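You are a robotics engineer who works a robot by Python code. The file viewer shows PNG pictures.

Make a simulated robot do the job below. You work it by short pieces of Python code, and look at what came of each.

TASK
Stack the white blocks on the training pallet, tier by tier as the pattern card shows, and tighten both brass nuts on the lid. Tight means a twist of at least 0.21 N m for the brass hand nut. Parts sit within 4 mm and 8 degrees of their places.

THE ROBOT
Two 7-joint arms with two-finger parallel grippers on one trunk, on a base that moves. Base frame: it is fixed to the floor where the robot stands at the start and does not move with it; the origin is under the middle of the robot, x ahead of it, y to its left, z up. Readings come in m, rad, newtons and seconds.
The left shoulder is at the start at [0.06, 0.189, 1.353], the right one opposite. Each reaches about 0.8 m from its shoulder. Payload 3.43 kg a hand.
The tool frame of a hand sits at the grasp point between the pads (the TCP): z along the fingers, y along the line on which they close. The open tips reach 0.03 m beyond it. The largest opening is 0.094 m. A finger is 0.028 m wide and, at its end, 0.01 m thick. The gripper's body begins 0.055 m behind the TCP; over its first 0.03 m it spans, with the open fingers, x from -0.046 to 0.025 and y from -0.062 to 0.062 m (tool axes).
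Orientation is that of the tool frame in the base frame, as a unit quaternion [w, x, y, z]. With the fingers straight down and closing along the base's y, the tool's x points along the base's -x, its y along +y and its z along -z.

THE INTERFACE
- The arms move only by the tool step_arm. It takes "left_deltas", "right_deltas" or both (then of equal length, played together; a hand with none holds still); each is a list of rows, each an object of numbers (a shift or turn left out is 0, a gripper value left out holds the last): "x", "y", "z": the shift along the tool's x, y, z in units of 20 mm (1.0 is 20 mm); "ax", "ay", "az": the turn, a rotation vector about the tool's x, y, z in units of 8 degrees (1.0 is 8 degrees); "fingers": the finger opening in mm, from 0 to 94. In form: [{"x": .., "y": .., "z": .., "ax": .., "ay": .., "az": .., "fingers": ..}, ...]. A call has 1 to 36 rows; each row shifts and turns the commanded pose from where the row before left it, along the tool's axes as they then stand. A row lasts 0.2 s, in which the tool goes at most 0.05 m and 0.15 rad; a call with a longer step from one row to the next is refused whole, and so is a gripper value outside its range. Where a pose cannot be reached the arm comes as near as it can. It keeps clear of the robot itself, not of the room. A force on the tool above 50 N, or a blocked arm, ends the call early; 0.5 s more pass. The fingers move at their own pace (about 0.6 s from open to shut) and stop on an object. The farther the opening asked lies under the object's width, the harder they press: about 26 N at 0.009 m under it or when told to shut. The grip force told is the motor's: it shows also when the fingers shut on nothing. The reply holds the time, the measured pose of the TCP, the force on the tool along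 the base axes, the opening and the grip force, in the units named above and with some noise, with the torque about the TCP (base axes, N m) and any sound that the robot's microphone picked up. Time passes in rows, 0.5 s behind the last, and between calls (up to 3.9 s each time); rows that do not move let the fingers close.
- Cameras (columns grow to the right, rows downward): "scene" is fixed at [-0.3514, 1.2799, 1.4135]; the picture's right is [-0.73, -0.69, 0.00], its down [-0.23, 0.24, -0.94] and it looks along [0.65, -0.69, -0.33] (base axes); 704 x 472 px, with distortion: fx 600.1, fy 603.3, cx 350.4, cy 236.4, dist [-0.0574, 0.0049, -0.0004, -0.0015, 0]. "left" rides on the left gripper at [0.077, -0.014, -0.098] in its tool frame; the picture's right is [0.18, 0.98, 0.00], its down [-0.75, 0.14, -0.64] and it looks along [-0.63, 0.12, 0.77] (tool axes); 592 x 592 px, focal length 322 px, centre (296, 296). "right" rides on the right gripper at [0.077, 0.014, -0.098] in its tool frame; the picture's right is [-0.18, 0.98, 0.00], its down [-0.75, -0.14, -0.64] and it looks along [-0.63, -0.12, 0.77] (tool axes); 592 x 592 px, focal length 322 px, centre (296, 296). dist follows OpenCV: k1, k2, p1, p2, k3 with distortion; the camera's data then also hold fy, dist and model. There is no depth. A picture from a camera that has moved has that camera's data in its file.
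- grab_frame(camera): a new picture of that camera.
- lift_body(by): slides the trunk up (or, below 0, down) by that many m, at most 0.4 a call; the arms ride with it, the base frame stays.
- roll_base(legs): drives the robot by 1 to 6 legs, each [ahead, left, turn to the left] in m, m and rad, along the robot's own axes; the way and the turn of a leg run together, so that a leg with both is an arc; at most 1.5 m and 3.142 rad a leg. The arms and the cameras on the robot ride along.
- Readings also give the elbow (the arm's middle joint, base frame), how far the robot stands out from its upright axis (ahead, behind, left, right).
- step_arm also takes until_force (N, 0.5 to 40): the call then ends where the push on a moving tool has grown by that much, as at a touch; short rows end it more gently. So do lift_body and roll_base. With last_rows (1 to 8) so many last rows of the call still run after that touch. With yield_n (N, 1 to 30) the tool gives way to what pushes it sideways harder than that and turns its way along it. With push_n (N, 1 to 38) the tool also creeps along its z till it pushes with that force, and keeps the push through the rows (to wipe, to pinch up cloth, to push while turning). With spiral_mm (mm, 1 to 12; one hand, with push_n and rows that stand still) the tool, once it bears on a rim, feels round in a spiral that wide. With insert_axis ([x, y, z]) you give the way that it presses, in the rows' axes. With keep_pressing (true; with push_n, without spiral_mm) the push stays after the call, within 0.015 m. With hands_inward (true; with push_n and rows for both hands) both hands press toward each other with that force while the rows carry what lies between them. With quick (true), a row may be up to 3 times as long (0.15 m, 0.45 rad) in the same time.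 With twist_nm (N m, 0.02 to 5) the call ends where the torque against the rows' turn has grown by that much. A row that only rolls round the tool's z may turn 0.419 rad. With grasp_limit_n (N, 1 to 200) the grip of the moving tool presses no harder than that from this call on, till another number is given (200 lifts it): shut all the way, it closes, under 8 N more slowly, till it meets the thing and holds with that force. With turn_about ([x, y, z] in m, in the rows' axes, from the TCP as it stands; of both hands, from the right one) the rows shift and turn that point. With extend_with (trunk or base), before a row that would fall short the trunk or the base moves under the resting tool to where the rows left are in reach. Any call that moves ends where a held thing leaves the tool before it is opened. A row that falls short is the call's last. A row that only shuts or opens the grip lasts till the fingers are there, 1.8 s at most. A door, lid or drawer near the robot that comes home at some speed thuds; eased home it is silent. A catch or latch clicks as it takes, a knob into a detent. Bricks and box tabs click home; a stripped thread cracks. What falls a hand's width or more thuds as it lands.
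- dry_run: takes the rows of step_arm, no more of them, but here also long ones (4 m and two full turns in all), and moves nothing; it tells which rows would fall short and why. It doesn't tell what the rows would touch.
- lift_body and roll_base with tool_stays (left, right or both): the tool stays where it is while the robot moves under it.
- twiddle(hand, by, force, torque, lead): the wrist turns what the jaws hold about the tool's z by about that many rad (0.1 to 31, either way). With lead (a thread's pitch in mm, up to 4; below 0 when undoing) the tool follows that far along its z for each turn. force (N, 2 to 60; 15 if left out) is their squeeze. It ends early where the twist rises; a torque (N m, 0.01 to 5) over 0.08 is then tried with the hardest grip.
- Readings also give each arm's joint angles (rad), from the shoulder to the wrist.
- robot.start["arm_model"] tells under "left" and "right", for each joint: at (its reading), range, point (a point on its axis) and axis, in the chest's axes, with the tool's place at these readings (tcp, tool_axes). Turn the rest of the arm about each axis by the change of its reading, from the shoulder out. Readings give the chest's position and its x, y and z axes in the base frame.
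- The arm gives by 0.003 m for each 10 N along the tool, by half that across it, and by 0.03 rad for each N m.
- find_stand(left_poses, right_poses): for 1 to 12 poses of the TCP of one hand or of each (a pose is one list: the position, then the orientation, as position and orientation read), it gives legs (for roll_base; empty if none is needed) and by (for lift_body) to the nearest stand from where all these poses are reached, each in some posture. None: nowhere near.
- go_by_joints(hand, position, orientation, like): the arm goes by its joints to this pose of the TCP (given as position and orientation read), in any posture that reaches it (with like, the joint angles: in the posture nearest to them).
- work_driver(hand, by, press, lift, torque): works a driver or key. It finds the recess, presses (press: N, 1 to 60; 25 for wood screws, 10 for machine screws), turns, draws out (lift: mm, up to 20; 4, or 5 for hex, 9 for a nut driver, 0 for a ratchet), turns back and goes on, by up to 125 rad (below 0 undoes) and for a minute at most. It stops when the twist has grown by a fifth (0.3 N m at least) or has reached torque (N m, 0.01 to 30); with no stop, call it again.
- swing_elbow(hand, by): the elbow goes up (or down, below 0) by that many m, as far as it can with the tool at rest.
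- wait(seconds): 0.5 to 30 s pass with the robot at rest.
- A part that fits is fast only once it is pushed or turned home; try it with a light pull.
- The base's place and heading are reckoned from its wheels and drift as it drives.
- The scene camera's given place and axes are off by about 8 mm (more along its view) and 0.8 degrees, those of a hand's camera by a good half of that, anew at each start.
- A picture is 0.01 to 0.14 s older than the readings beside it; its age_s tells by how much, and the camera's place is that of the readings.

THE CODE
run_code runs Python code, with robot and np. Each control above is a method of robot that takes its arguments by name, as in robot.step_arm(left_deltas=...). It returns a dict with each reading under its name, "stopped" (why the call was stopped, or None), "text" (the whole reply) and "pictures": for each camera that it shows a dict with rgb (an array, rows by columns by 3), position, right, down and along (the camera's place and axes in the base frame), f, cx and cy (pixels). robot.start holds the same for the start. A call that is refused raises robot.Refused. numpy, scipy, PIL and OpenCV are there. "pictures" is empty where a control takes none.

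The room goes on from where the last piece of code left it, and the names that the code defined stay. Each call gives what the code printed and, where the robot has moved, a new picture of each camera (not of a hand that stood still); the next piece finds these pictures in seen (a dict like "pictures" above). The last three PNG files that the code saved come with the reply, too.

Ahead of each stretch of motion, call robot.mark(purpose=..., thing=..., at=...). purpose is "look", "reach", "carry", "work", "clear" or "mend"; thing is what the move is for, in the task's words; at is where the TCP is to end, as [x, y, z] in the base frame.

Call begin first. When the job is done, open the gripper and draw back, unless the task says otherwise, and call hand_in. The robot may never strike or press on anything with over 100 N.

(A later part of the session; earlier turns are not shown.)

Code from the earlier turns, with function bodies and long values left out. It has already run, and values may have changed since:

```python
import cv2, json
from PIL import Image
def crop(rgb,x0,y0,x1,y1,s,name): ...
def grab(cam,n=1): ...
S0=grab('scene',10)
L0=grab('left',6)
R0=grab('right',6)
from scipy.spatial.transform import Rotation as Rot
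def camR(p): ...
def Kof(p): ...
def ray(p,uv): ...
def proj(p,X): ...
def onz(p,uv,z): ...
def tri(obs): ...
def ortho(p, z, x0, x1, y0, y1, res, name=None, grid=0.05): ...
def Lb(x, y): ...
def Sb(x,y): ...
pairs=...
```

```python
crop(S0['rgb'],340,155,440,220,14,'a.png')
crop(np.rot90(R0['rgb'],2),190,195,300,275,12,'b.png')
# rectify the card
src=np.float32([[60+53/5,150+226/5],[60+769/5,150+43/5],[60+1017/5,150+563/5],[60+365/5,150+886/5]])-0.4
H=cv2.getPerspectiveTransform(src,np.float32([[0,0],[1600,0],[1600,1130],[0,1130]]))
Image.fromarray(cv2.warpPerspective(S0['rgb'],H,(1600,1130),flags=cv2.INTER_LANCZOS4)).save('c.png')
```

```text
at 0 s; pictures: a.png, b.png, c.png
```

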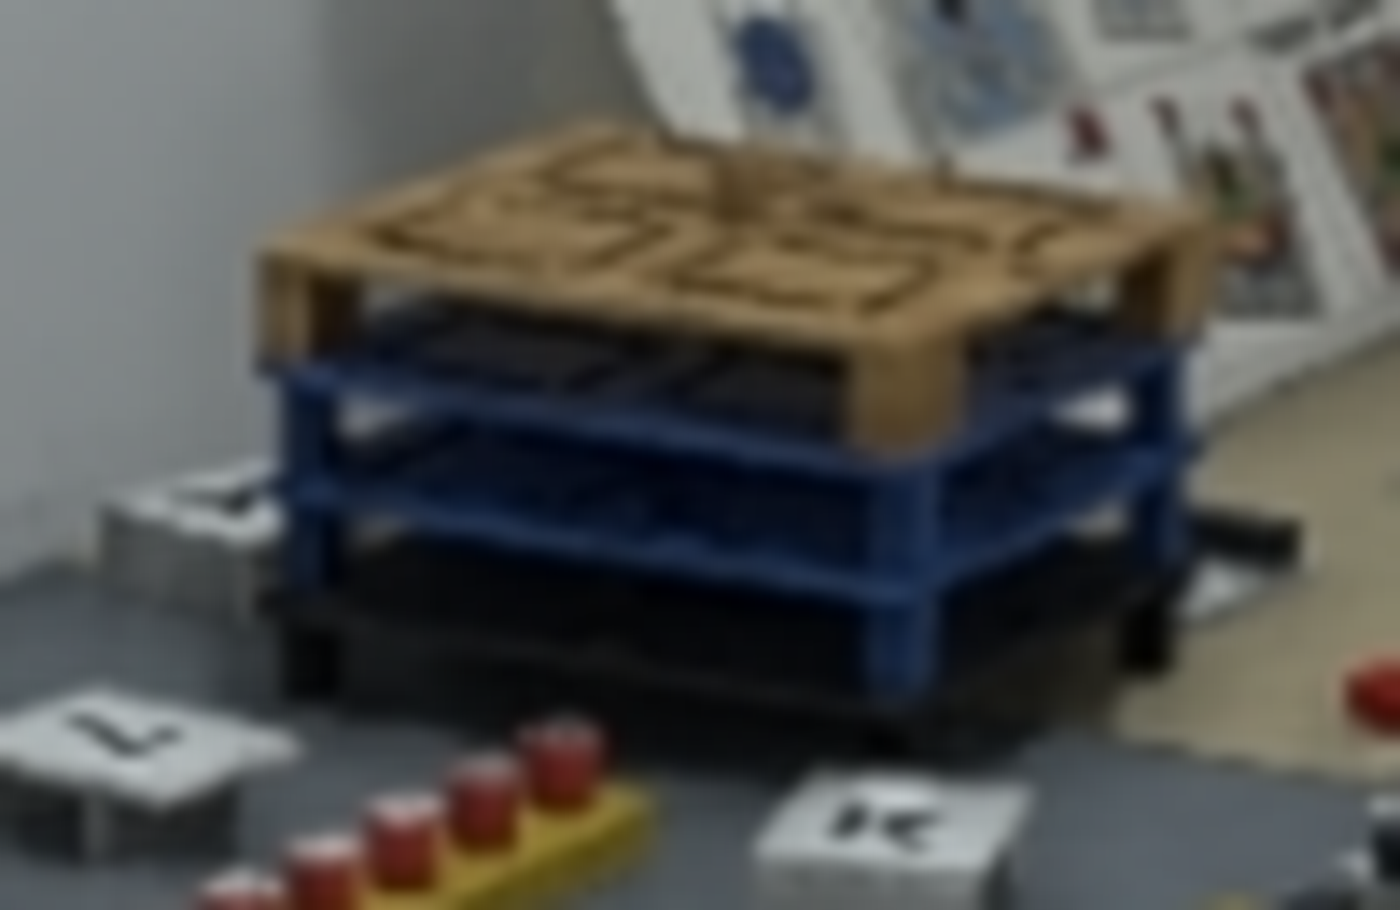

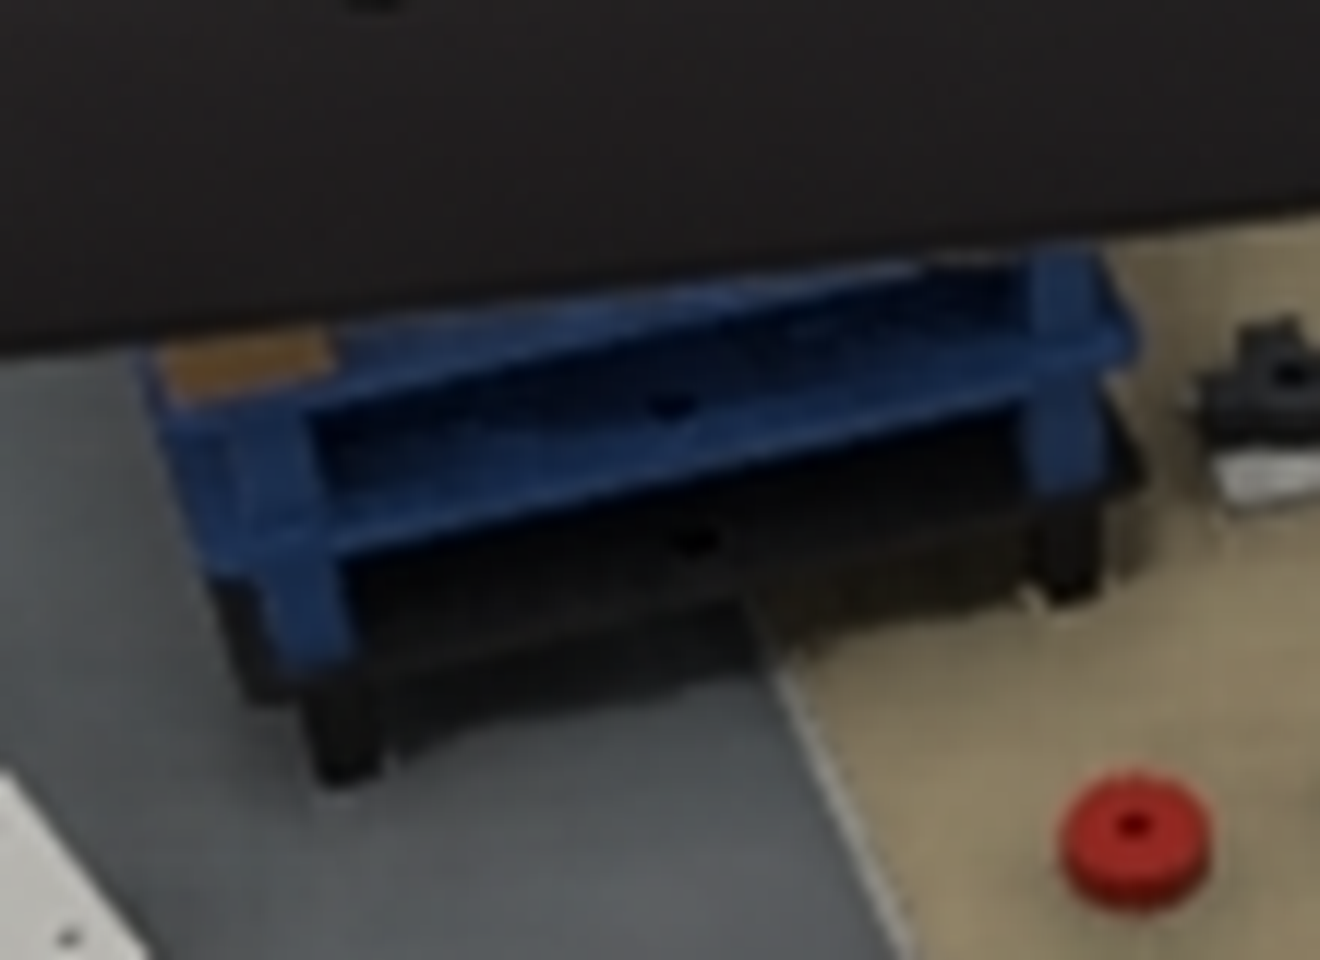

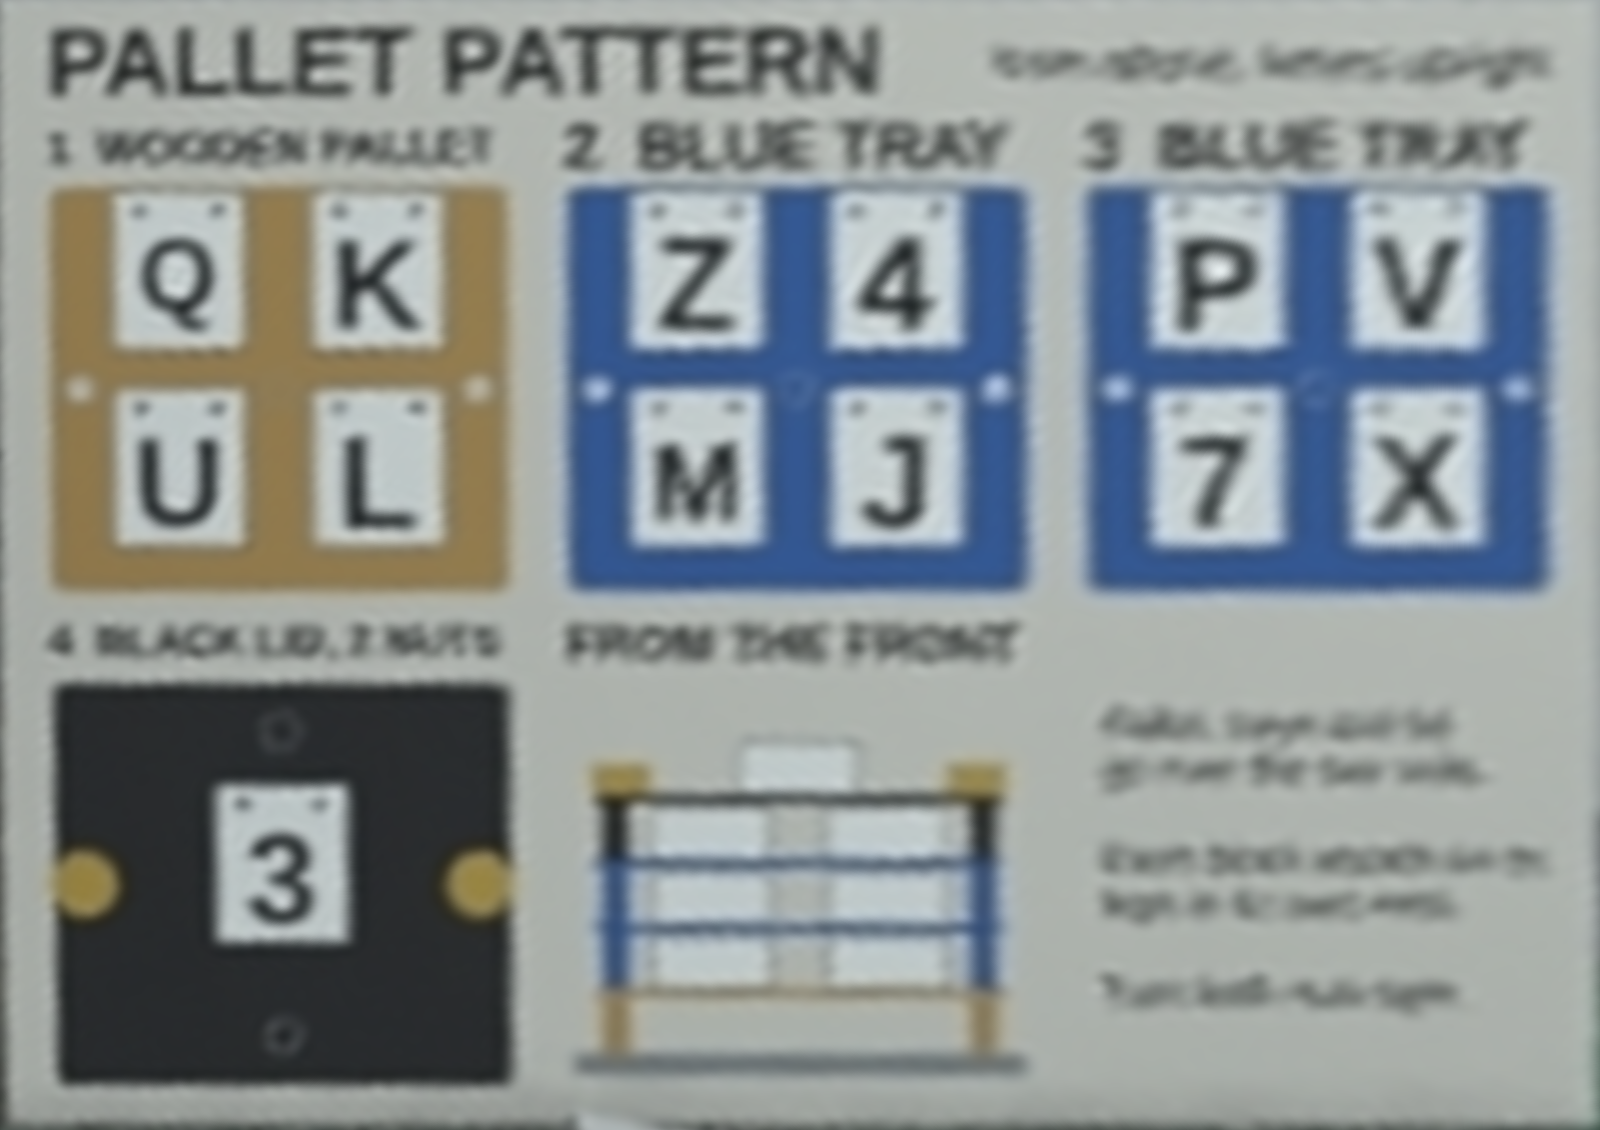

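```python
for z in [0,0.1,0.2,0.3]:
    print(z,onz(L0,(240,4),z),onz(L0,(265,4),z), onz(S0,(560,452),z),onz(S0,(525,468),z))
# shelf: blue thing
print(tri([(R0,(241,180)),(S0,(488,343))]))
print('shelf front/edge L',[onz(L0,(200,97),z) for z in (0.2,0.25,0.3)])
crop(S0['rgb'],400,0,704,472,3,'a.png')
crop(np.rot90(L0['rgb'],2),0,430,592,592,3,'b.png')
def qd(yaw,tilt=0):
    # fingers down, closing along base y at yaw=0; tilt>0 leans the fingers ahead
    R=Rot.from_euler('z',yaw,degrees=True)*Rot.from_euler('y',-tilt,degrees=True)*Rot.from_quat([0,1,0,0])
    q=R.as_quat(); return [q[3],q[0],q[1],q[2]]
for P in [[0.95,-0.3,0.95],[1.03,0.03,0.86],[0.463,0.514,0.86],[0.78,-0.17,0.86]]:
    for h in ['left','right']:
        try: print(P,h,robot.find_stand(**{h+'_poses':[P+qd(10)]})['text'])
        except Exception as e: print(e)
```

```text
0 [0.2418 0.1235 0.    ] [0.2279 0.1974 0.    ] [ 0.2946 -0.4965  0.    ] [ 0.3474 -0.3369  0.    ]
0.1 [0.2436 0.1369 0.1   ] [0.2308 0.2052 0.1   ] [ 0.2489 -0.3708  0.1   ] [ 0.298  -0.2225  0.1   ]
0.2 [0.2454 0.1504 0.2   ] [0.2336 0.213  0.2   ] [ 0.2032 -0.2451  0.2   ] [ 0.2486 -0.1081  0.2   ]
0.3 [0.2471 0.1638 0.3   ] [0.2364 0.2208 0.3   ] [ 0.1575 -0.1194  0.3   ] [0.1991 0.0062 0.3   ]
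(array([ 0.6471, -0.5483,  0.2832]), [array([0.3, 0.5]), array([0.4, 0.2])])
shelf front/edge L [array([0.4715, 0.0494, 0.2   ]), array([0.4622, 0.0607, 0.25  ]), array([0.4529, 0.072 , 0.3   ])]
[0.95, -0.3, 0.95] left legs: [[0.225, -0.375, 0.0], [0.0, 0.0, -1.047]]
by: -0.2
[0.95, -0.3, 0.95] right legs: [[0.225, -0.375, 0.0], [0.0, 0.0, 1.571]]
by: -0.2
[1.03, 0.03, 0.86] left legs: None
by: None
[1.03, 0.03, 0.86] right legs: None
by: None
[0.463, 0.514, 0.86] left legs: [[0.075, 0.075, 0.0]]
by: -0.1
[0.463, 0.514, 0.86] right legs: [[0.075, 0.375, 0.0]]
by: -0.2
[0.78, -0.17, 0.86] left legs: [[0.15, -0.075, 0.0], [0.0, 0.0, -1.047]]
by: -0.2
[0.78, -0.17, 0.86] right legs: [[0.15, -0.075, 0.0], [0.0, 0.0, 0.524]]
by: -0.3
at 0 s; pictures: scene, a.png, b.png
```

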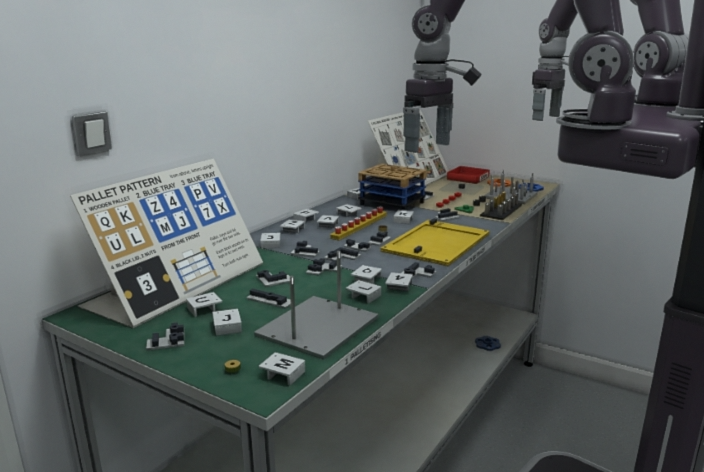

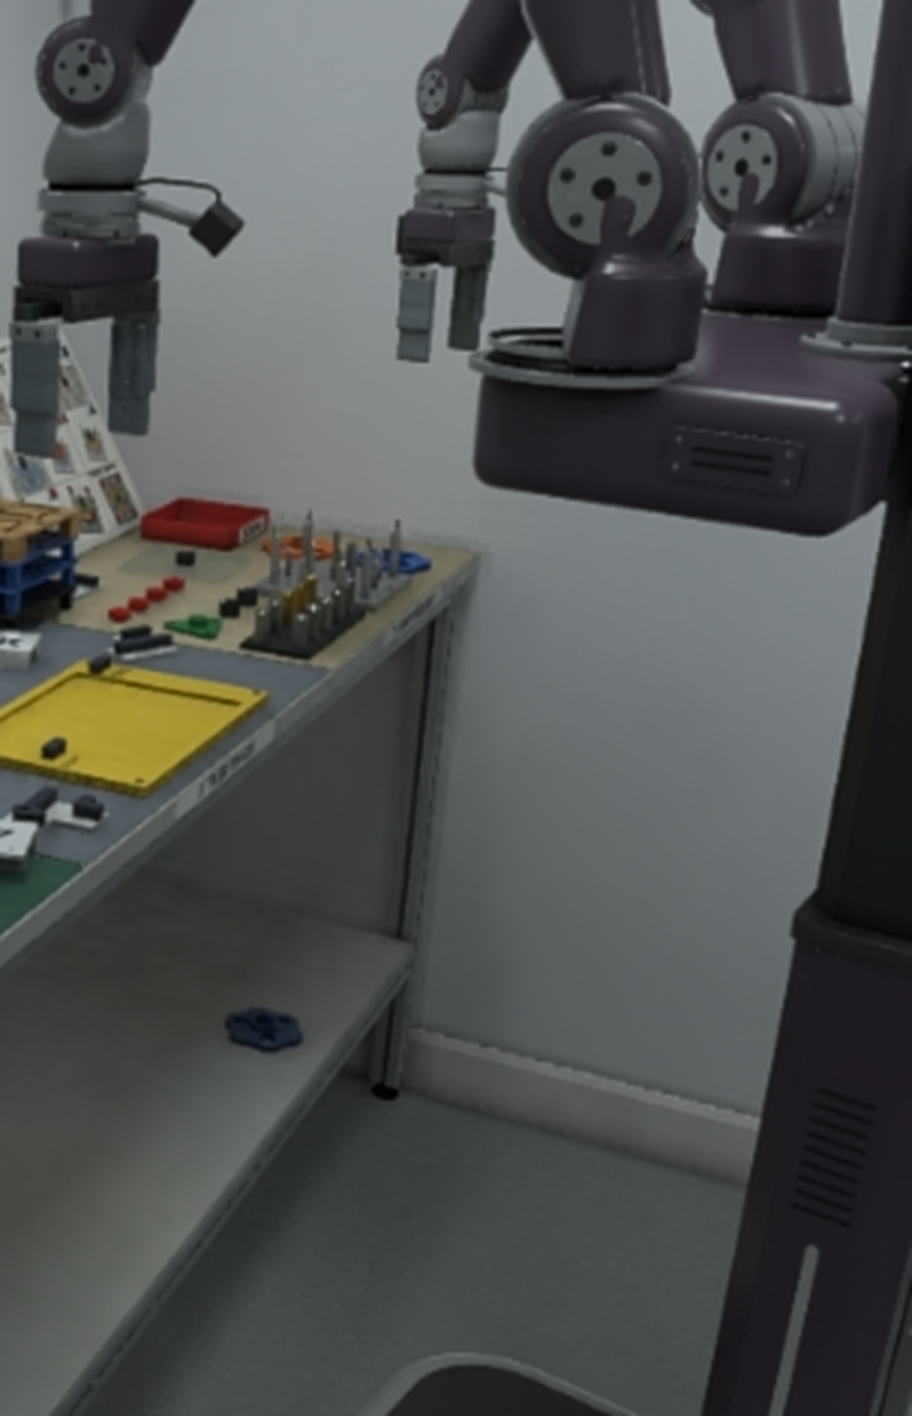

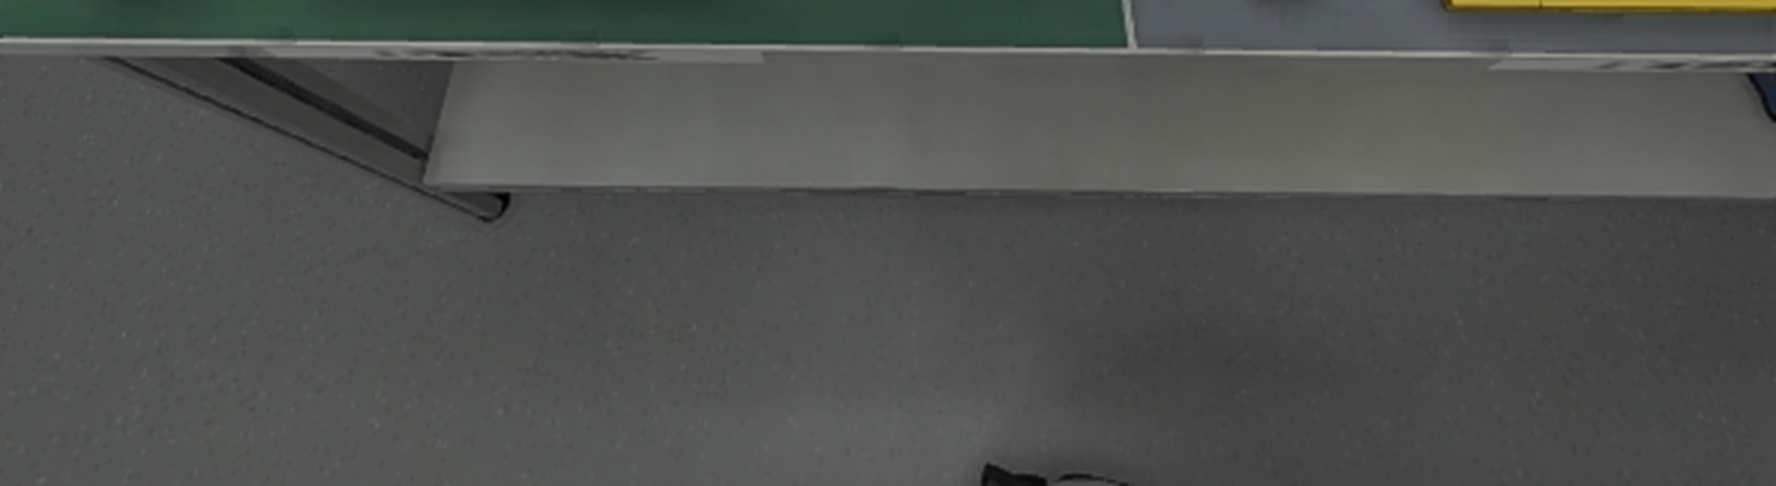

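```python
ps=[robot.grab_frame(camera='right')['pictures']['right'] for i in range(8)]
print(np.array([p['position'] for p in ps]), np.std([p['along'] for p in ps],0))
AM=robot.start['arm_model']
def fk(q,hand='right'):
    m=AM[hand]; T=np.eye(4); pts=[]
    for i in range(7):
        a=np.array(m['axis'][i]);a/=np.linalg.norm(a);p=np.array(m['point'][i])
        pts.append(T[:3,:3]@p+T[:3,3])
        R=Rot.from_rotvec(a*(q[i]-m['at'][i])).as_matrix()
        Ti=np.eye(4);Ti[:3,:3]=R;Ti[:3,3]=p-R@p
        T=T@Ti
    return T[:3,:3]@np.array(m['tcp'])+T[:3,3], T[:3,:3]@np.array(m['tool_axes']).T, np.array(pts)
rg=np.array(AM['right']['range'])
# horizontal wrist reach against wrist height
import itertools
W=[]
for a in np.linspace(*rg[1],40):
  for b in np.linspace(*rg[2],25):
    for c in np.linspace(*rg[3],30):
        q6=np.pi-(a+b+c)
        if rg[5,0]<q6<rg[5,1]:
            W.append((a,b,c,q6))
W=np.array(W)
p0,R0_,pts=fk([0,0,0,0,0,0,0]); print(pts,p0,R0_)
l=[pts[2]-pts[1],pts[3]-pts[2],pts[5]-pts[3]]
def rot2(v,a): return np.c_[v[0]*np.cos(a)+v[2]*np.sin(a),-v[0]*np.sin(a)+v[2]*np.cos(a)]
wr=rot2(l[0],W[:,0])+rot2(l[1],W[:,0]+W[:,1])+rot2(l[2],W[:,0]+W[:,1]+W[:,2])
for h in np.arange(-0.3,0.35,0.05):
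    s=abs(wr[:,1]-h)<0.01
    if s.any(): print('wrist h %.2f'%h, wr[s,0].min().round(3),wr[s,0].max().round(3))
TH=np.radians(10.06)
Bu=np.array([np.cos(TH),np.sin(TH),0]);Bv=np.array([-np.sin(TH),np.cos(TH),0])
def B(u,v,z): return Bu*u+Bv*v+np.array([0,0,z])
def UV(p): p=np.array(p); return np.stack([p@Bu,p@Bv,p[...,2]],-1)
for u in [0.86,0.90,0.94,0.97,1.0]:
  for tilt in [0,20]:
    r=robot.find_stand(right_poses=[list(B(u,-0.14,0.87))+qd(10,tilt)])
    print(u,tilt,r['legs'],r['by'], None if not r['legs'] else UV([r['legs'][0][0],r['legs'][0][1],0]))
```

```text
[[ 0.3133 -0.3108  1.2932]
 [ 0.3133 -0.3108  1.2932]
 [ 0.3133 -0.3108  1.2932]
 [ 0.3133 -0.3108  1.2932]
 [ 0.3133 -0.3108  1.2932]
 [ 0.3133 -0.3108  1.2932]
 [ 0.3133 -0.3108  1.2932]
 [ 0.3133 -0.3108  1.2932]] [0. 0. 0.]
[[ 0.0584 -0.1888 -0.0995]
 [ 0.0583 -0.1888  0.0005]
 [ 0.0581 -0.1888  0.1592]
 [ 0.0925 -0.1887  0.318 ]
 [ 0.0577 -0.1887  0.4046]
 [ 0.0575 -0.1887  0.5886]
 [ 0.0574 -0.1887  0.6586]] [ 0.0572 -0.1887  0.7936] [[ 1.      0.     -0.0013]
 [-0.      1.      0.0001]
 [ 0.0013 -0.0001  1.    ]]
wrist h -0.30 -0.339 0.518
wrist h -0.25 -0.356 0.539
wrist h -0.20 -0.365 0.551
wrist h -0.15 -0.366 0.559
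wrist h -0.10 -0.358 0.561
wrist h -0.05 -0.117 0.552
wrist h -0.00 -0.091 0.531
wrist h 0.05 0.139 0.499
wrist h 0.10 0.161 0.467
wrist h 0.15 0.168 0.403
wrist h 0.20 0.226 0.282
0.86 0 [[0.225, -0.225, 0.0], [0.0, 0.0, 1.571]] -0.3 [ 0.1822 -0.2608  0.    ]
0.86 20 [[0.15, 0.0, 0.0], [0.0, 0.0, 1.571]] -0.2 [ 0.1477 -0.0262  0.    ]
0.9 0 None None None
0.9 20 [[0.225, -0.225, 0.0], [0.0, 0.0, 1.571]] -0.2 [ 0.1822 -0.2608  0.    ]
0.94 0 None None None
0.94 20 [[0.225, -0.225, 0.0], [0.0, 0.0, 1.571]] -0.3 [ 0.1822 -0.2608  0.    ]
0.97 0 None None None
0.97 20 None None None
1.0 0 None None None
1.0 20 None None None
at 0 s; pictures: scene
```

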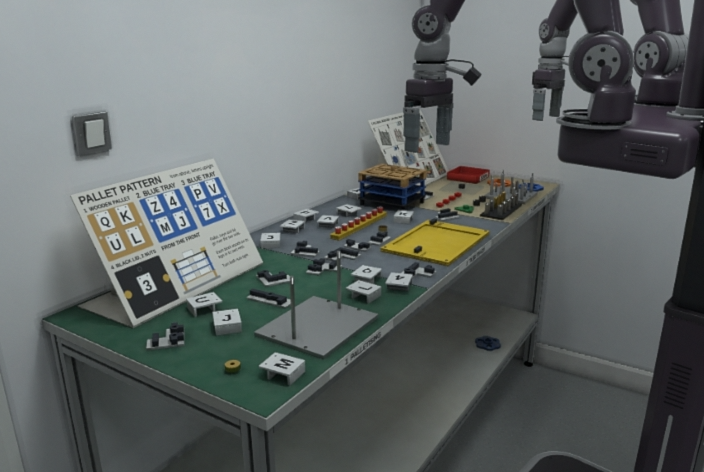

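```python
st=dict(robot.start)
LOG=[]
def upd(r,show=True):
    global st
    st={**st,**{k:v for k,v in r.items() if k!='pictures'}}
    LOG.append(st)
    if show: status(r)
    return r
def Rq(q): return Rot.from_quat([q[1],q[2],q[3],q[0]])
def pose(h='right'): return np.array(st[h+'_position'],float),Rq(st[h+'_orientation'])
def RB(yaw,tilt=0,tdir=None):
    # yaw: where the camera looks, bench frame; tilt: fingers lean toward bench azimuth tdir
    R=Rot.from_euler('z',TH+np.radians(yaw))*Rot.from_quat([0,1,0,0])
    if tilt:
        a=TH+np.radians(yaw if tdir is None else tdir)
        R=Rot.from_rotvec(np.array([np.sin(a),-np.cos(a),0])*np.radians(tilt))*R
    return R
def yawof(R):
    y=R.as_matrix()[:,1]; return (np.degrees(np.arctan2(y[1],y[0])-TH)-90+180)%360-180
def status(r=None,h='right'):
    p,R=pose(h); b=st['robot x, y, heading']
    print('t %.1f'%st['time_s'],'stop:',st['stopped'],'| uvz',UV(p),'yaw %.2f'%yawof(R),'zax',UV(R.as_matrix()[:,2]),'w',st[h+'_gripper_width'],'gf',st[h+'_gripper_force'],'F',UV(st[h+'_wrist_force']).round(1),'T',UV(st[h+'_ft_torque']).round(2))
    print('   q',st[h+'_joint angles'],'base',UV([b[0],b[1],0])[:2],'hd %.2f'%np.degrees(b[2]-TH),'chest z',st['chest position'][2])
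    if r is not None:
        ex=[l for l in r['text'].split('\n') if l.split(':')[0] not in robot.start]
        if ex: print('   ',ex)
def base_leg(u,v,hd=90):
    b=st['robot x, y, heading']; d=B(u,v,0)[:2]-np.array(b[:2]); c,s=np.cos(b[2]),np.sin(b[2])
    return [float(c*d[0]+s*d[1]),float(-s*d[0]+c*d[1]),float(TH+np.radians(hd)-b[2])]
robot.mark(purpose='reach',thing='wooden pallet',at=list(B(0.86,-0.477,0.965)))
turn=float(TH+np.pi/2+0.001)
d=B(0.15,-0.41,0)[:2]; c,s=np.cos(turn),np.sin(turn)
r=upd(robot.roll_base(legs=[[0,0,turn],[float(c*d[0]+s*d[1]),float(-s*d[0]+c*d[1]),0]]))
print(r['text'],list(r['pictures']))
```

```text
t 7.1 stop: None | uvz [ 0.477  -0.002   1.1954] yaw 91.87 zax [ 0.0011 -0.0043 -1.    ] w 0.0938 gf 0.1 F [-0.1  0.1  0.6] T [ 0.03 -0.01  0.01]
   q [0.391, 0.318, 0.358, 1.866, 0.0, 0.6, -0.391] base [ 0.1627 -0.4079] hd 91.93 chest z 1.3527
time_s: 7.1
left_position: [-0.1429, -0.1018, 1.2096]
left_orientation: [0.002, 0.776, -0.631, 0.001]
left_wrist_force: [-0.3, 0.2, 0.7]
left_ft_torque: [0.0, 0.02, -0.01]
left_gripper_width: 0.0937
left_gripper_force: 0.1
left_joint angles: [0.417, 0.244, 0.223, 2.155, -0.002, 0.52, -0.415]
left_elbow: [-0.0438, -0.2386, 1.6343]
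right_position: [0.47, 0.0814, 1.1954]
right_orientation: [0.001, 0.777, -0.63, 0.002]
right_wrist_force: [-0.1, 0.1, 0.6]
right_ft_torque: [0.03, 0.0, 0.01]
right_gripper_width: 0.0938
right_gripper_force: 0.1
right_joint angles: [0.391, 0.318, 0.358, 1.866, 0.0, 0.6, -0.391]
right_elbow: [0.4369, -0.1008, 1.6093]
trunk travel left (down, up): [-0.925, 0.065]
robot x, y, heading: [0.2314, -0.3732, 1.78]
stands out: [0.447, 0.254, 0.375, 0.387]
chest position: [0.2332, -0.3681, 1.3527]
chest axes: [[-0.2066, 0.9784, -0.0031], [-0.9784, -0.2066, -0.0005], [-0.0011, 0.0029, 1.0]] []
at 7 s; pictures: scene, right, left
```

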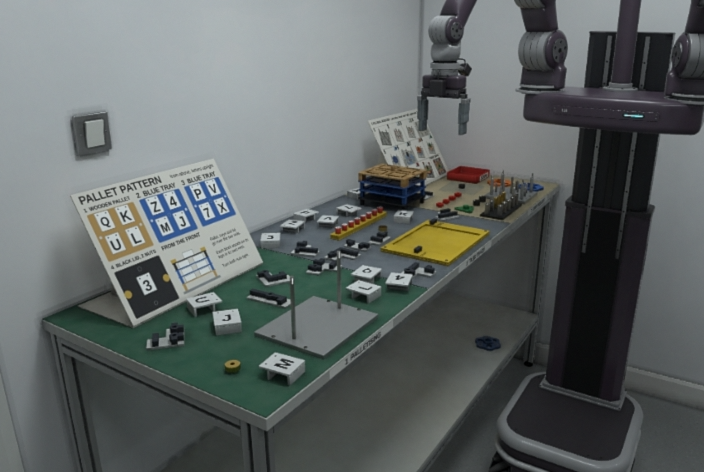

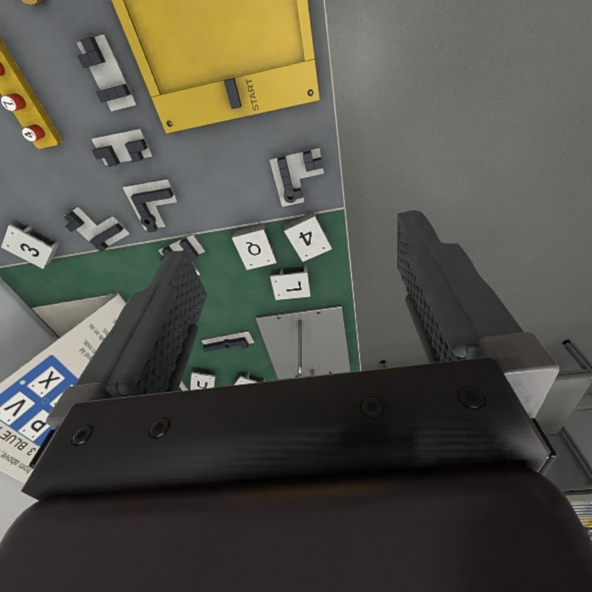

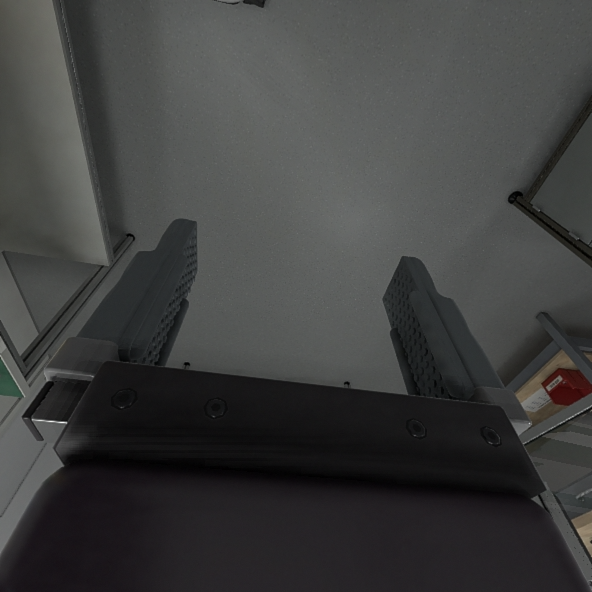

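```python
VIEWS={}
def snap(name,cam='right',n=3):
    p=grab(cam,n); p['st']=dict(st); p['cam']=cam; VIEWS[name]=p; return p
R0['st']=dict(robot.start);R0['cam']='right';VIEWS['R0']=R0
L0['st']=dict(robot.start);L0['cam']='left';VIEWS['L0']=L0
R1=snap('R1');L1=snap('L1','left');S1=grab('scene',4)
print('other table leg',UV(onz(L1,(516,197),0)),UV(onz(L1,(541,316),0)),'bench leg',UV(onz(L1,(131,237),0)))
print('shelf edge',UV(onz(L1,[(66,5),(107,262)],0.275)), UV(onz(L0,[(200,97),(447,100)],0.275)))
def orthoB(p,z,u0,u1,v0,v1,res,name=None,grid=0.05):
    us=np.arange(u1,u0,-res); vs=np.arange(v1,v0,-res)
    V,U=np.meshgrid(vs,us)
    X=U.ravel()[:,None]*Bu+V.ravel()[:,None]*Bv+np.array([0,0,z])
    uv=proj(p,X).astype(np.float32)
    uv[((X-p['position'])@np.array(p['along']))<0.01]=-100
    im=cv2.remap(np.ascontiguousarray(p['rgb']),uv[:,0].reshape(U.shape),uv[:,1].reshape(U.shape),cv2.INTER_CUBIC)
    if grid:
        for x in np.arange(np.ceil(u0/grid)*grid,u1,grid):
            r=int(round((u1-x)/res)); cv2.line(im,(0,r),(12,r),(255,255,0),1); cv2.putText(im,'%.3f'%x,(14,r+4),0,0.4,(255,255,0),1)
            for y in np.arange(np.ceil(v0/grid)*grid,v1,grid):
                c=int(round((v1-y)/res)); cv2.drawMarker(im,(c,r),(255,0,255),cv2.MARKER_CROSS,7,1)
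        for y in np.arange(np.ceil(v0/grid)*grid,v1,grid):
            c=int(round((v1-y)/res)); cv2.line(im,(c,0),(c,12),(255,255,0),1); cv2.putText(im,'%.3f'%y,(c-18,24),0,0.4,(255,255,0),1)
    if name: Image.fromarray(im).save(name)
    return im
orthoB(R1,0.83,0.35,1.1,-0.35,0.75,0.0008,'a.png',0.1)
orthoB(L0,0.83,0.35,1.1,-0.35,0.75,0.0008,'b.png',0.1)
crop(S1['rgb'],440,300,680,472,5,'c.png')
```

```text
other table leg [-1.1626  0.1838  0.    ] [-1.7402  0.7609  0.    ] bench leg [0.4407 0.7301 0.    ]
shelf edge [[ 0.4037 -0.0749  0.275 ]
 [ 0.4199  0.6779  0.275 ]] [[ 0.4621 -0.0146  0.275 ]
 [ 0.4625  0.6681  0.275 ]]
at 7 s; pictures: a.png, b.png, c.png
```

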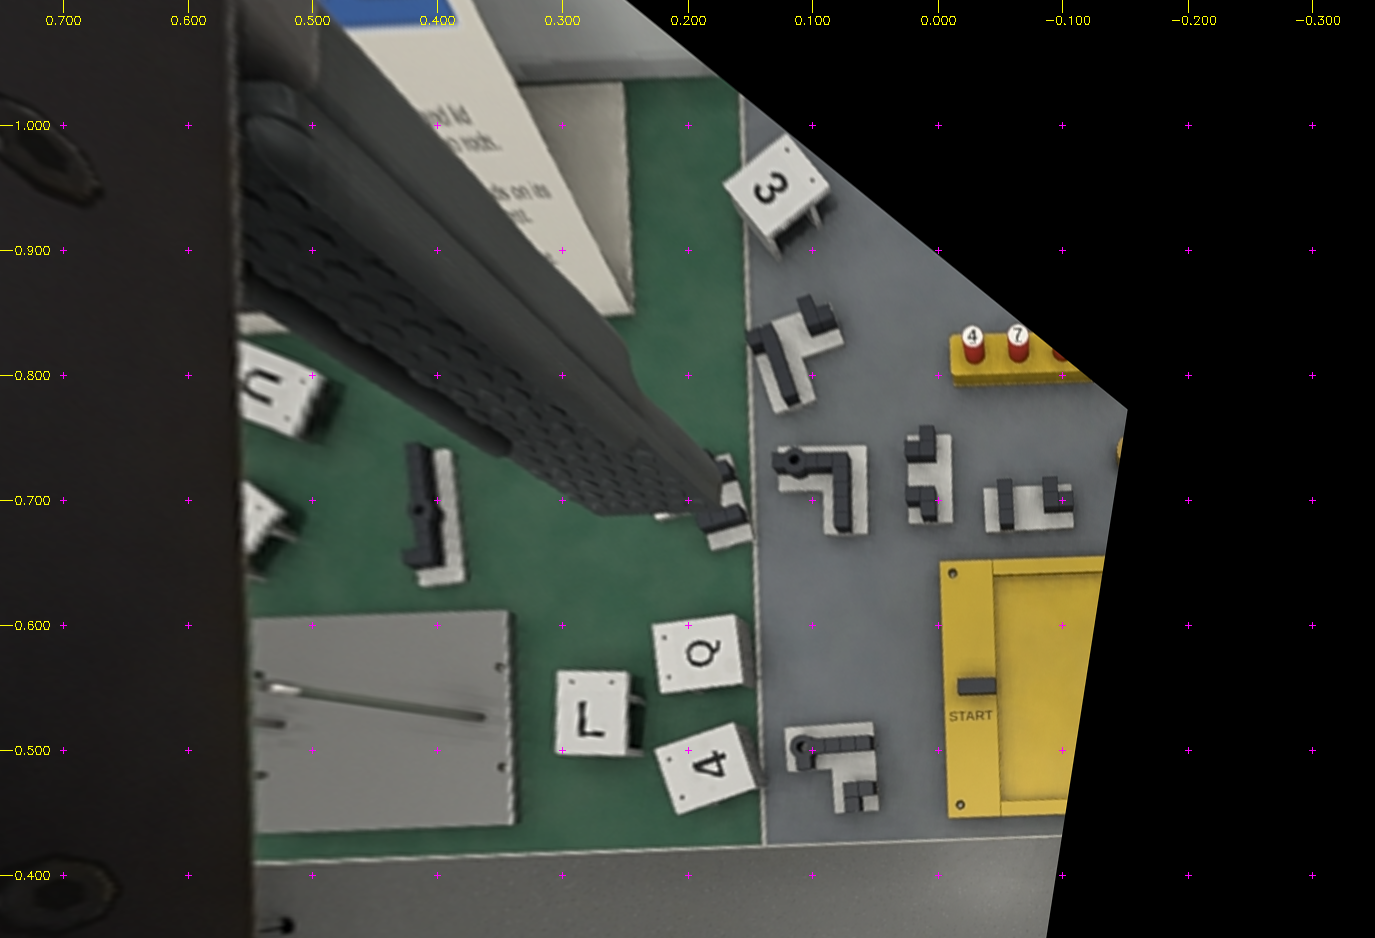

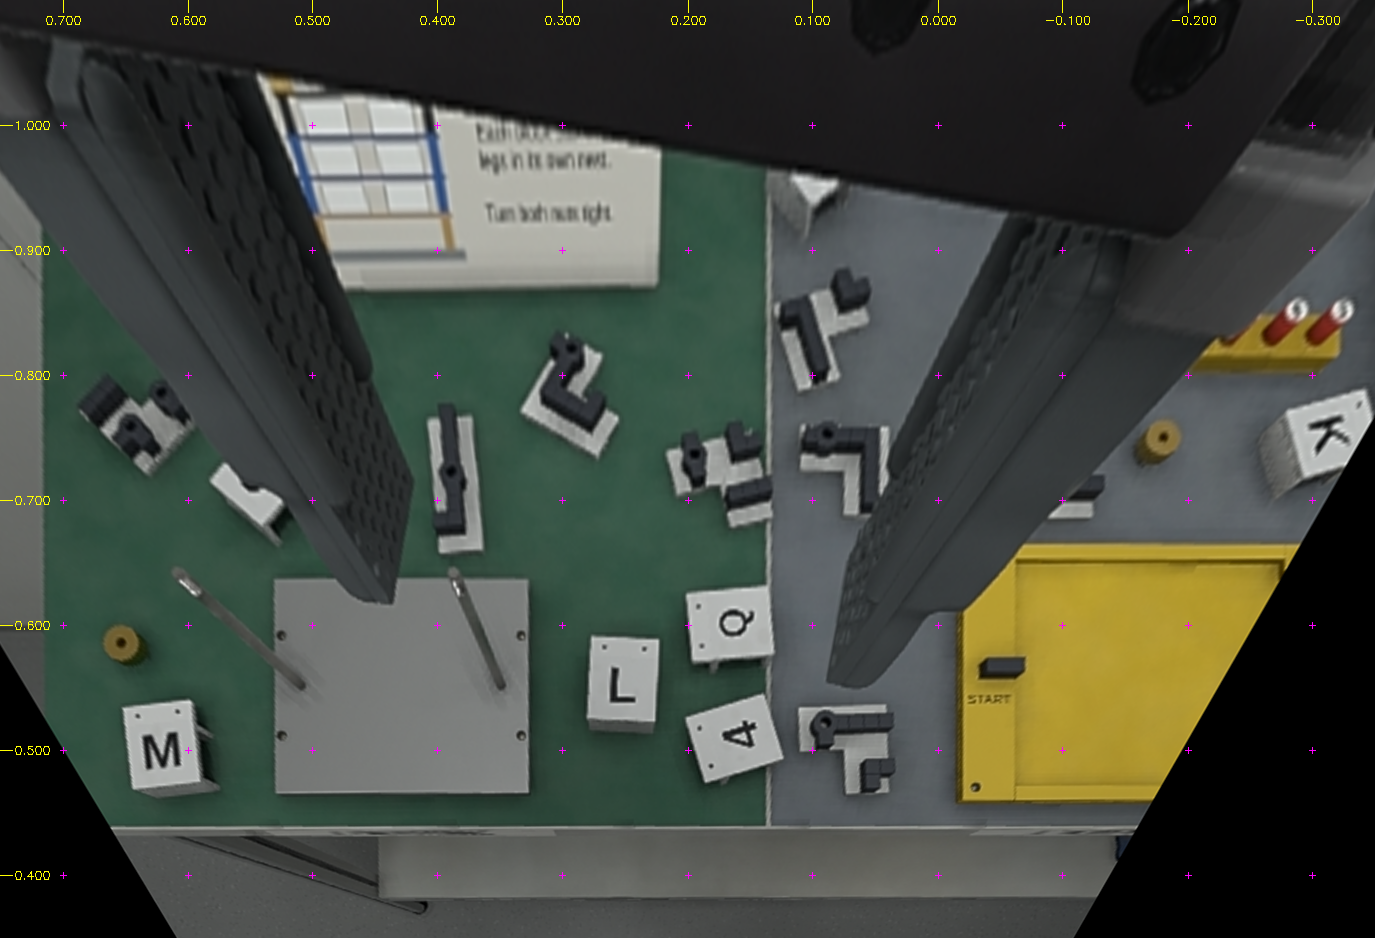

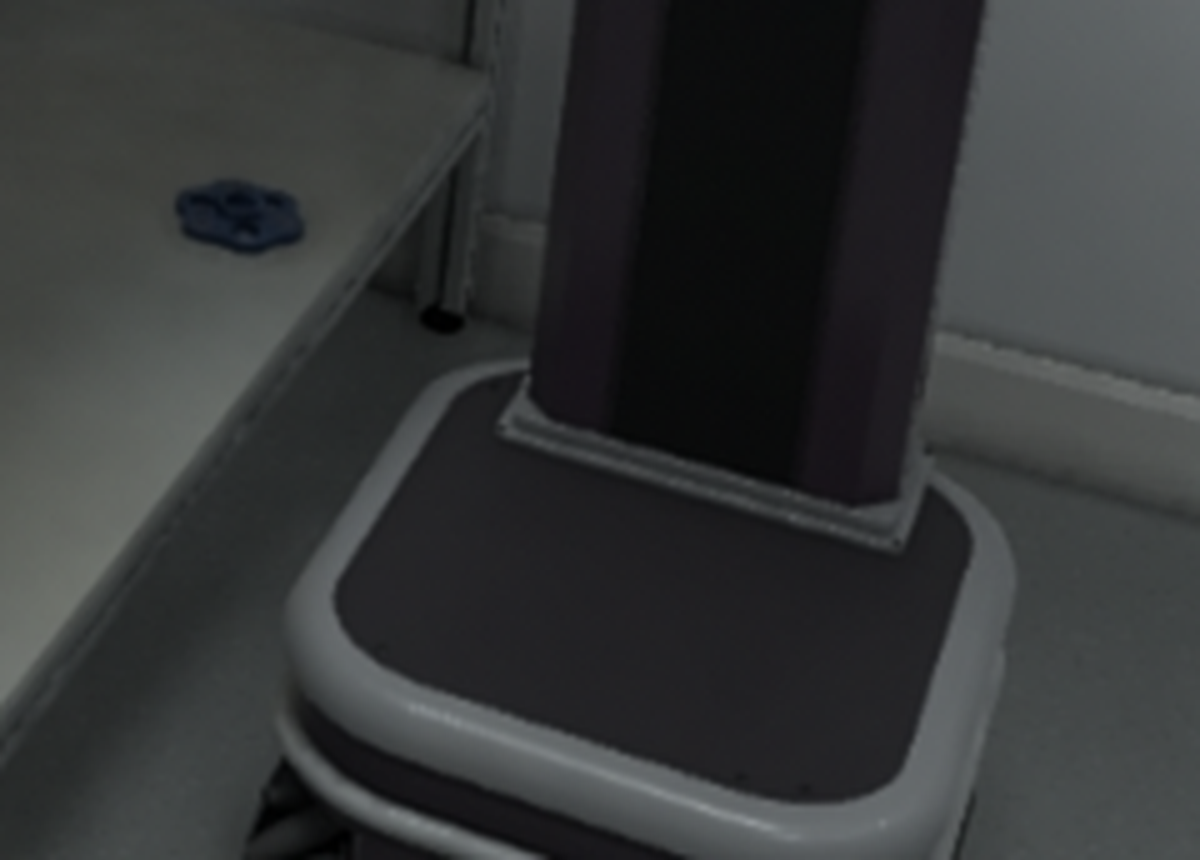

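```python
crop(L1['rgb'],0,0,300,420,3,'a.png')
for z in [0.24,0.28,0.32]:
    pts=[(440+x/5,300+y/5) for x,y in [(290,600),(430,385),(1015,580),(950,800),(400,745),(780,850),(490,95),(0,705),(500,430),(900,548)]]
    print(z);print(UV(onz(S1,pts,z))[:,:2].T)
orthoB(S1,0.28,-0.2,0.8,-1.1,0.1,0.001,'b.png',0.1);
```

```text
0.24
[[ 0.3593  0.3629 -0.0353 -0.037   0.2535  0.0389  0.4626  0.4711  0.303   0.0359]
 [-0.2741 -0.5685 -0.5446 -0.2966 -0.1743 -0.2004 -1.0425 -0.0801 -0.5384 -0.5417]]
0.28
[[ 0.3428  0.3464 -0.0383 -0.0399  0.2407  0.0334  0.4427  0.4508  0.2885  0.0305]
 [-0.2197 -0.5041 -0.4809 -0.2414 -0.1233 -0.1485 -0.9619 -0.0323 -0.475  -0.4782]]
0.32
[[ 0.3264  0.3299 -0.0413 -0.0428  0.2279  0.0279  0.4228  0.4306  0.274   0.0251]
 [-0.1653 -0.4396 -0.4173 -0.1863 -0.0723 -0.0966 -0.8813  0.0154 -0.4116 -0.4147]]
at 7 s; pictures: a.png, b.png
```

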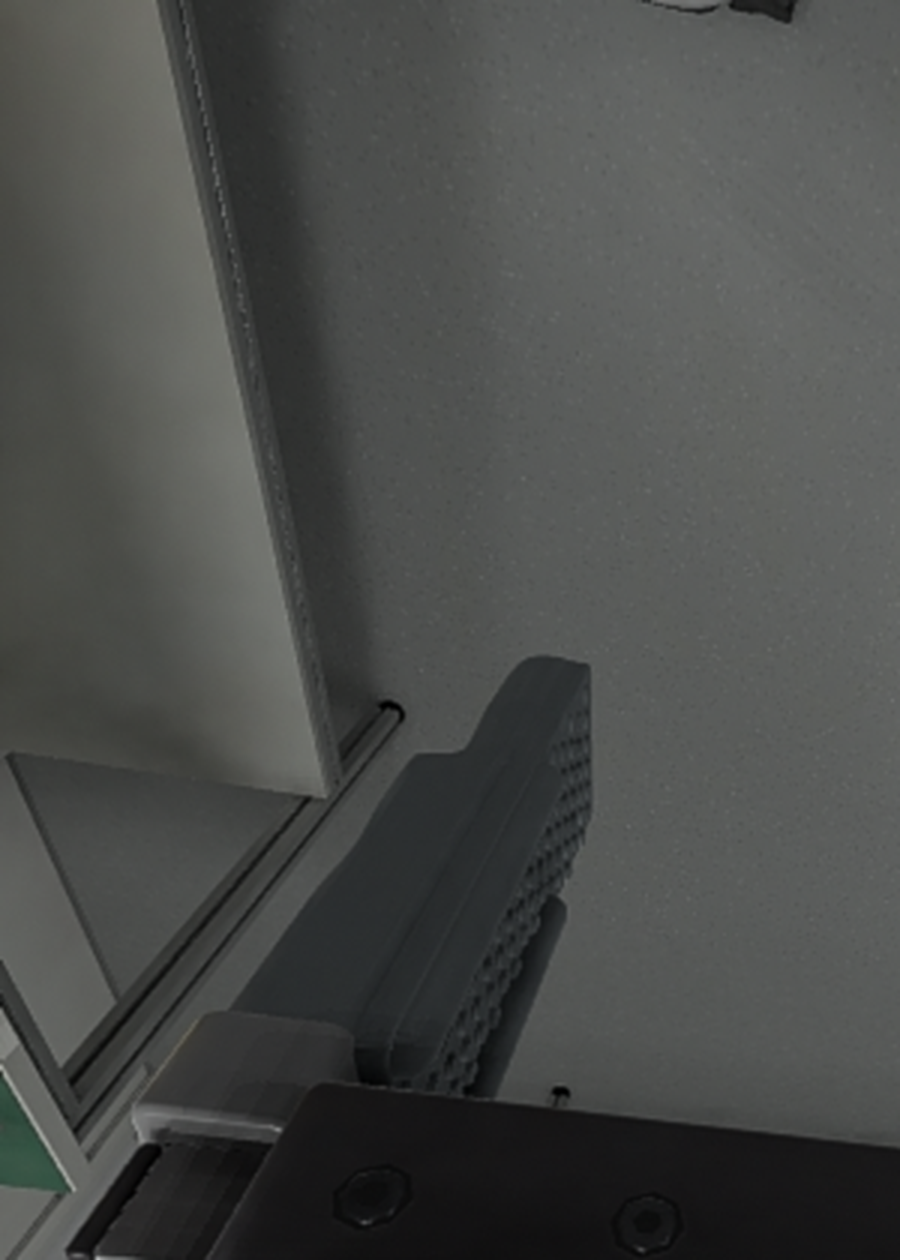

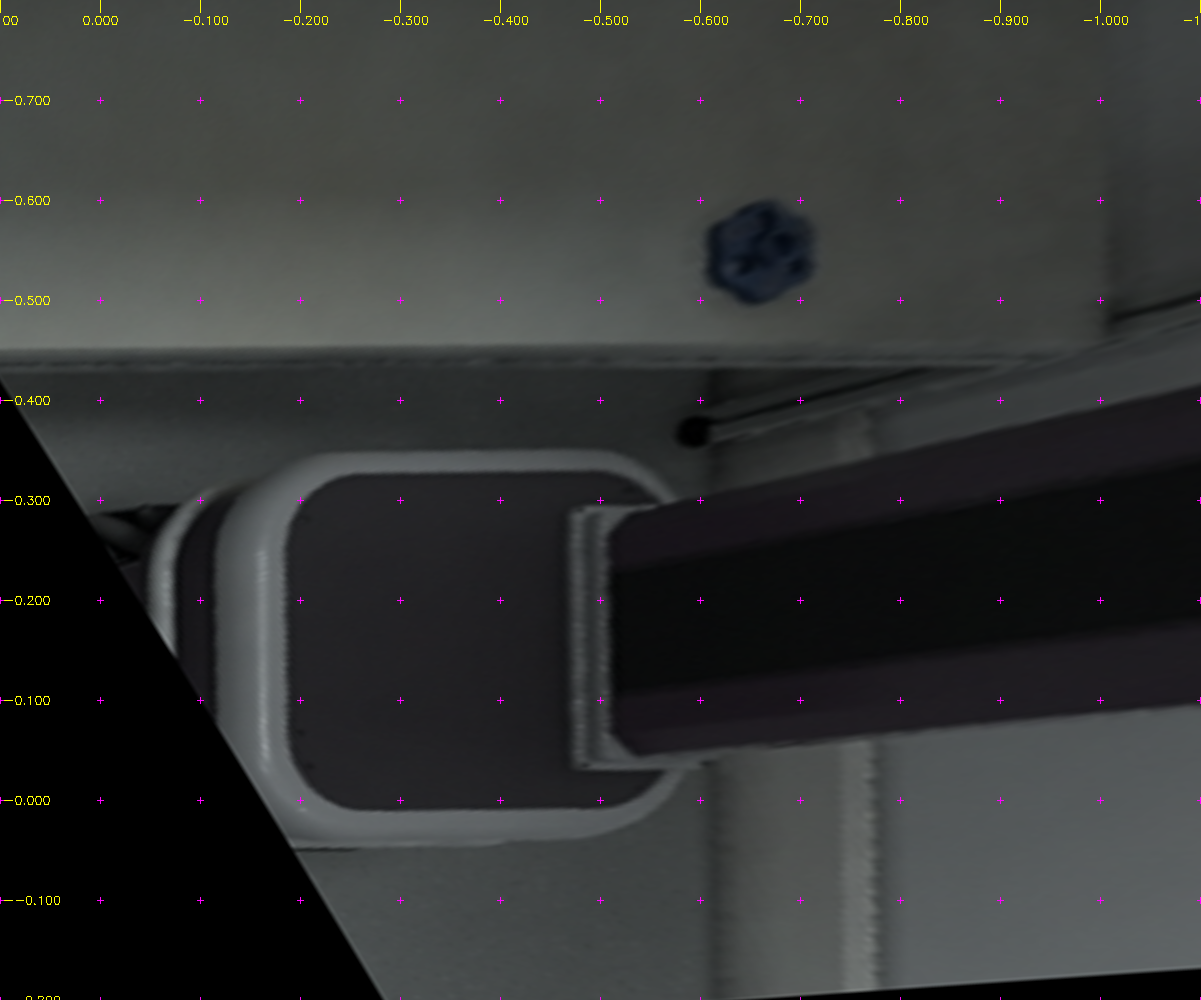

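```python
from scipy.spatial.transform import Slerp
def plan(wps,h='right',vmax=0.045,wmax=0.14,blend=0.05,acc=0.34,start=None):
    """wps: list of (pos, Rot[, fingers]); returns rows and poses along a rounded path"""
    p0,R0=pose(h) if start is None else start
    P=[p0]+[np.array(w[0],float) for w in wps]; Rs=[R0]+[w[1] for w in wps]
    F=[None]+[w[2] if len(w)>2 else None for w in wps]
    n=len(P)-1
    L=np.array([max(np.linalg.norm(P[i+1]-P[i])/vmax,(Rs[i].inv()*Rs[i+1]).magnitude()/wmax,1e-3) for i in range(n)])
    S=np.r_[0,np.cumsum(L)]
    def lin(s):
        s=min(max(s,0),S[-1]); i=min(np.searchsorted(S,s,'right')-1,n-1); t=(s-S[i])/L[i]
        return P[i]+(P[i+1]-P[i])*t, Rs[i]*Rot.from_rotvec((Rs[i].inv()*Rs[i+1]).as_rotvec()*t), i
    def at(s):
        for i in range(1,n):
            b=min(blend/vmax,L[i-1]/2,L[i]/2)
            if abs(s-S[i])<b:
                t=(s-S[i]+b)/(2*b); a,Ra,_=lin(S[i]-b); c,Rc,_=lin(S[i]+b)
                pp=(1-t)**2*a+2*t*(1-t)*P[i]+t*t*c
                rv=(1-t)**2*(Rs[i].inv()*Ra).as_rotvec()+t*t*(Rs[i].inv()*Rc).as_rotvec()
                return pp,Rs[i]*Rot.from_rotvec(rv),lin(s)[2]
        return lin(s)
    N=1
    while True:
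        w=np.minimum(1,acc*np.minimum(np.arange(1,N+1),np.arange(N,0,-1)))
        if w.sum()>=S[-1]: break
        N+=1
    ss=np.cumsum(w)/w.sum()*S[-1]
    rows=[];poses=[];pp,Rp=p0,R0
    for s in ss:
        p,R,i=at(s)
        d=Rp.inv().apply(p-pp)/0.02; a=np.degrees((Rp.inv()*R).as_rotvec())/8
        row=dict(zip(['x','y','z','ax','ay','az'],[round(float(x),5) for x in np.r_[d,a]]))
        if F[i+1] is not None: row['fingers']=float(F[i+1])
        rows.append(row);poses.append((p,R));pp,Rp=p,R
    return rows,poses
def dry(rows,h='right'):
    t=robot.dry_run(**{h+'_deltas':rows})['text']; return t
def go(wps,h='right',check=True,extra=[],pk={},**kw):
    rows,poses=plan(wps,h,**pk); rows=rows+extra
    if check:
        t=dry(rows[:36],h)
        if 'short' in t and 'no row' not in t.lower():
            print('DRY:',t); return None
    for i in range(0,len(rows),36):
        r=upd(robot.step_arm(**{h+'_deltas':rows[i:i+36]},**kw),False)
        if r['stopped']: break
    status(r,h); p,R=pose(h)
    print('   rows',len(rows),'miss mm',((UV(p)-UV(poses[-1][0]))*1000).round(1),'deg %.2f'%np.degrees((R.inv()*poses[-1][1]).magnitude()))
    return r
r=upd(robot.lift_body(by=-0.10))
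rows,poses=plan([(B(0.70,-0.20,1.075),RB(5))])
print(len(rows),robot.dry_run(right_deltas=rows))
```

```text
t 8.9 stop: None | uvz [ 0.4784 -0.0059  1.0965] yaw 91.87 zax [-0.0002 -0.0028 -1.    ] w 0.0938 gf 0.0 F [ 0.2 -1.   0.3] T [-0.03 -0.    0.02]
   q [0.391, 0.316, 0.361, 1.866, 0.0, 0.599, -0.391] base [ 0.1627 -0.4079] hd 91.93 chest z 1.2536
13 {'stopped': None, 'text': 'every row is in reach', 'every row is in reach': '', 'pictures': {}}
at 9 s; pictures: scene, right, left
```

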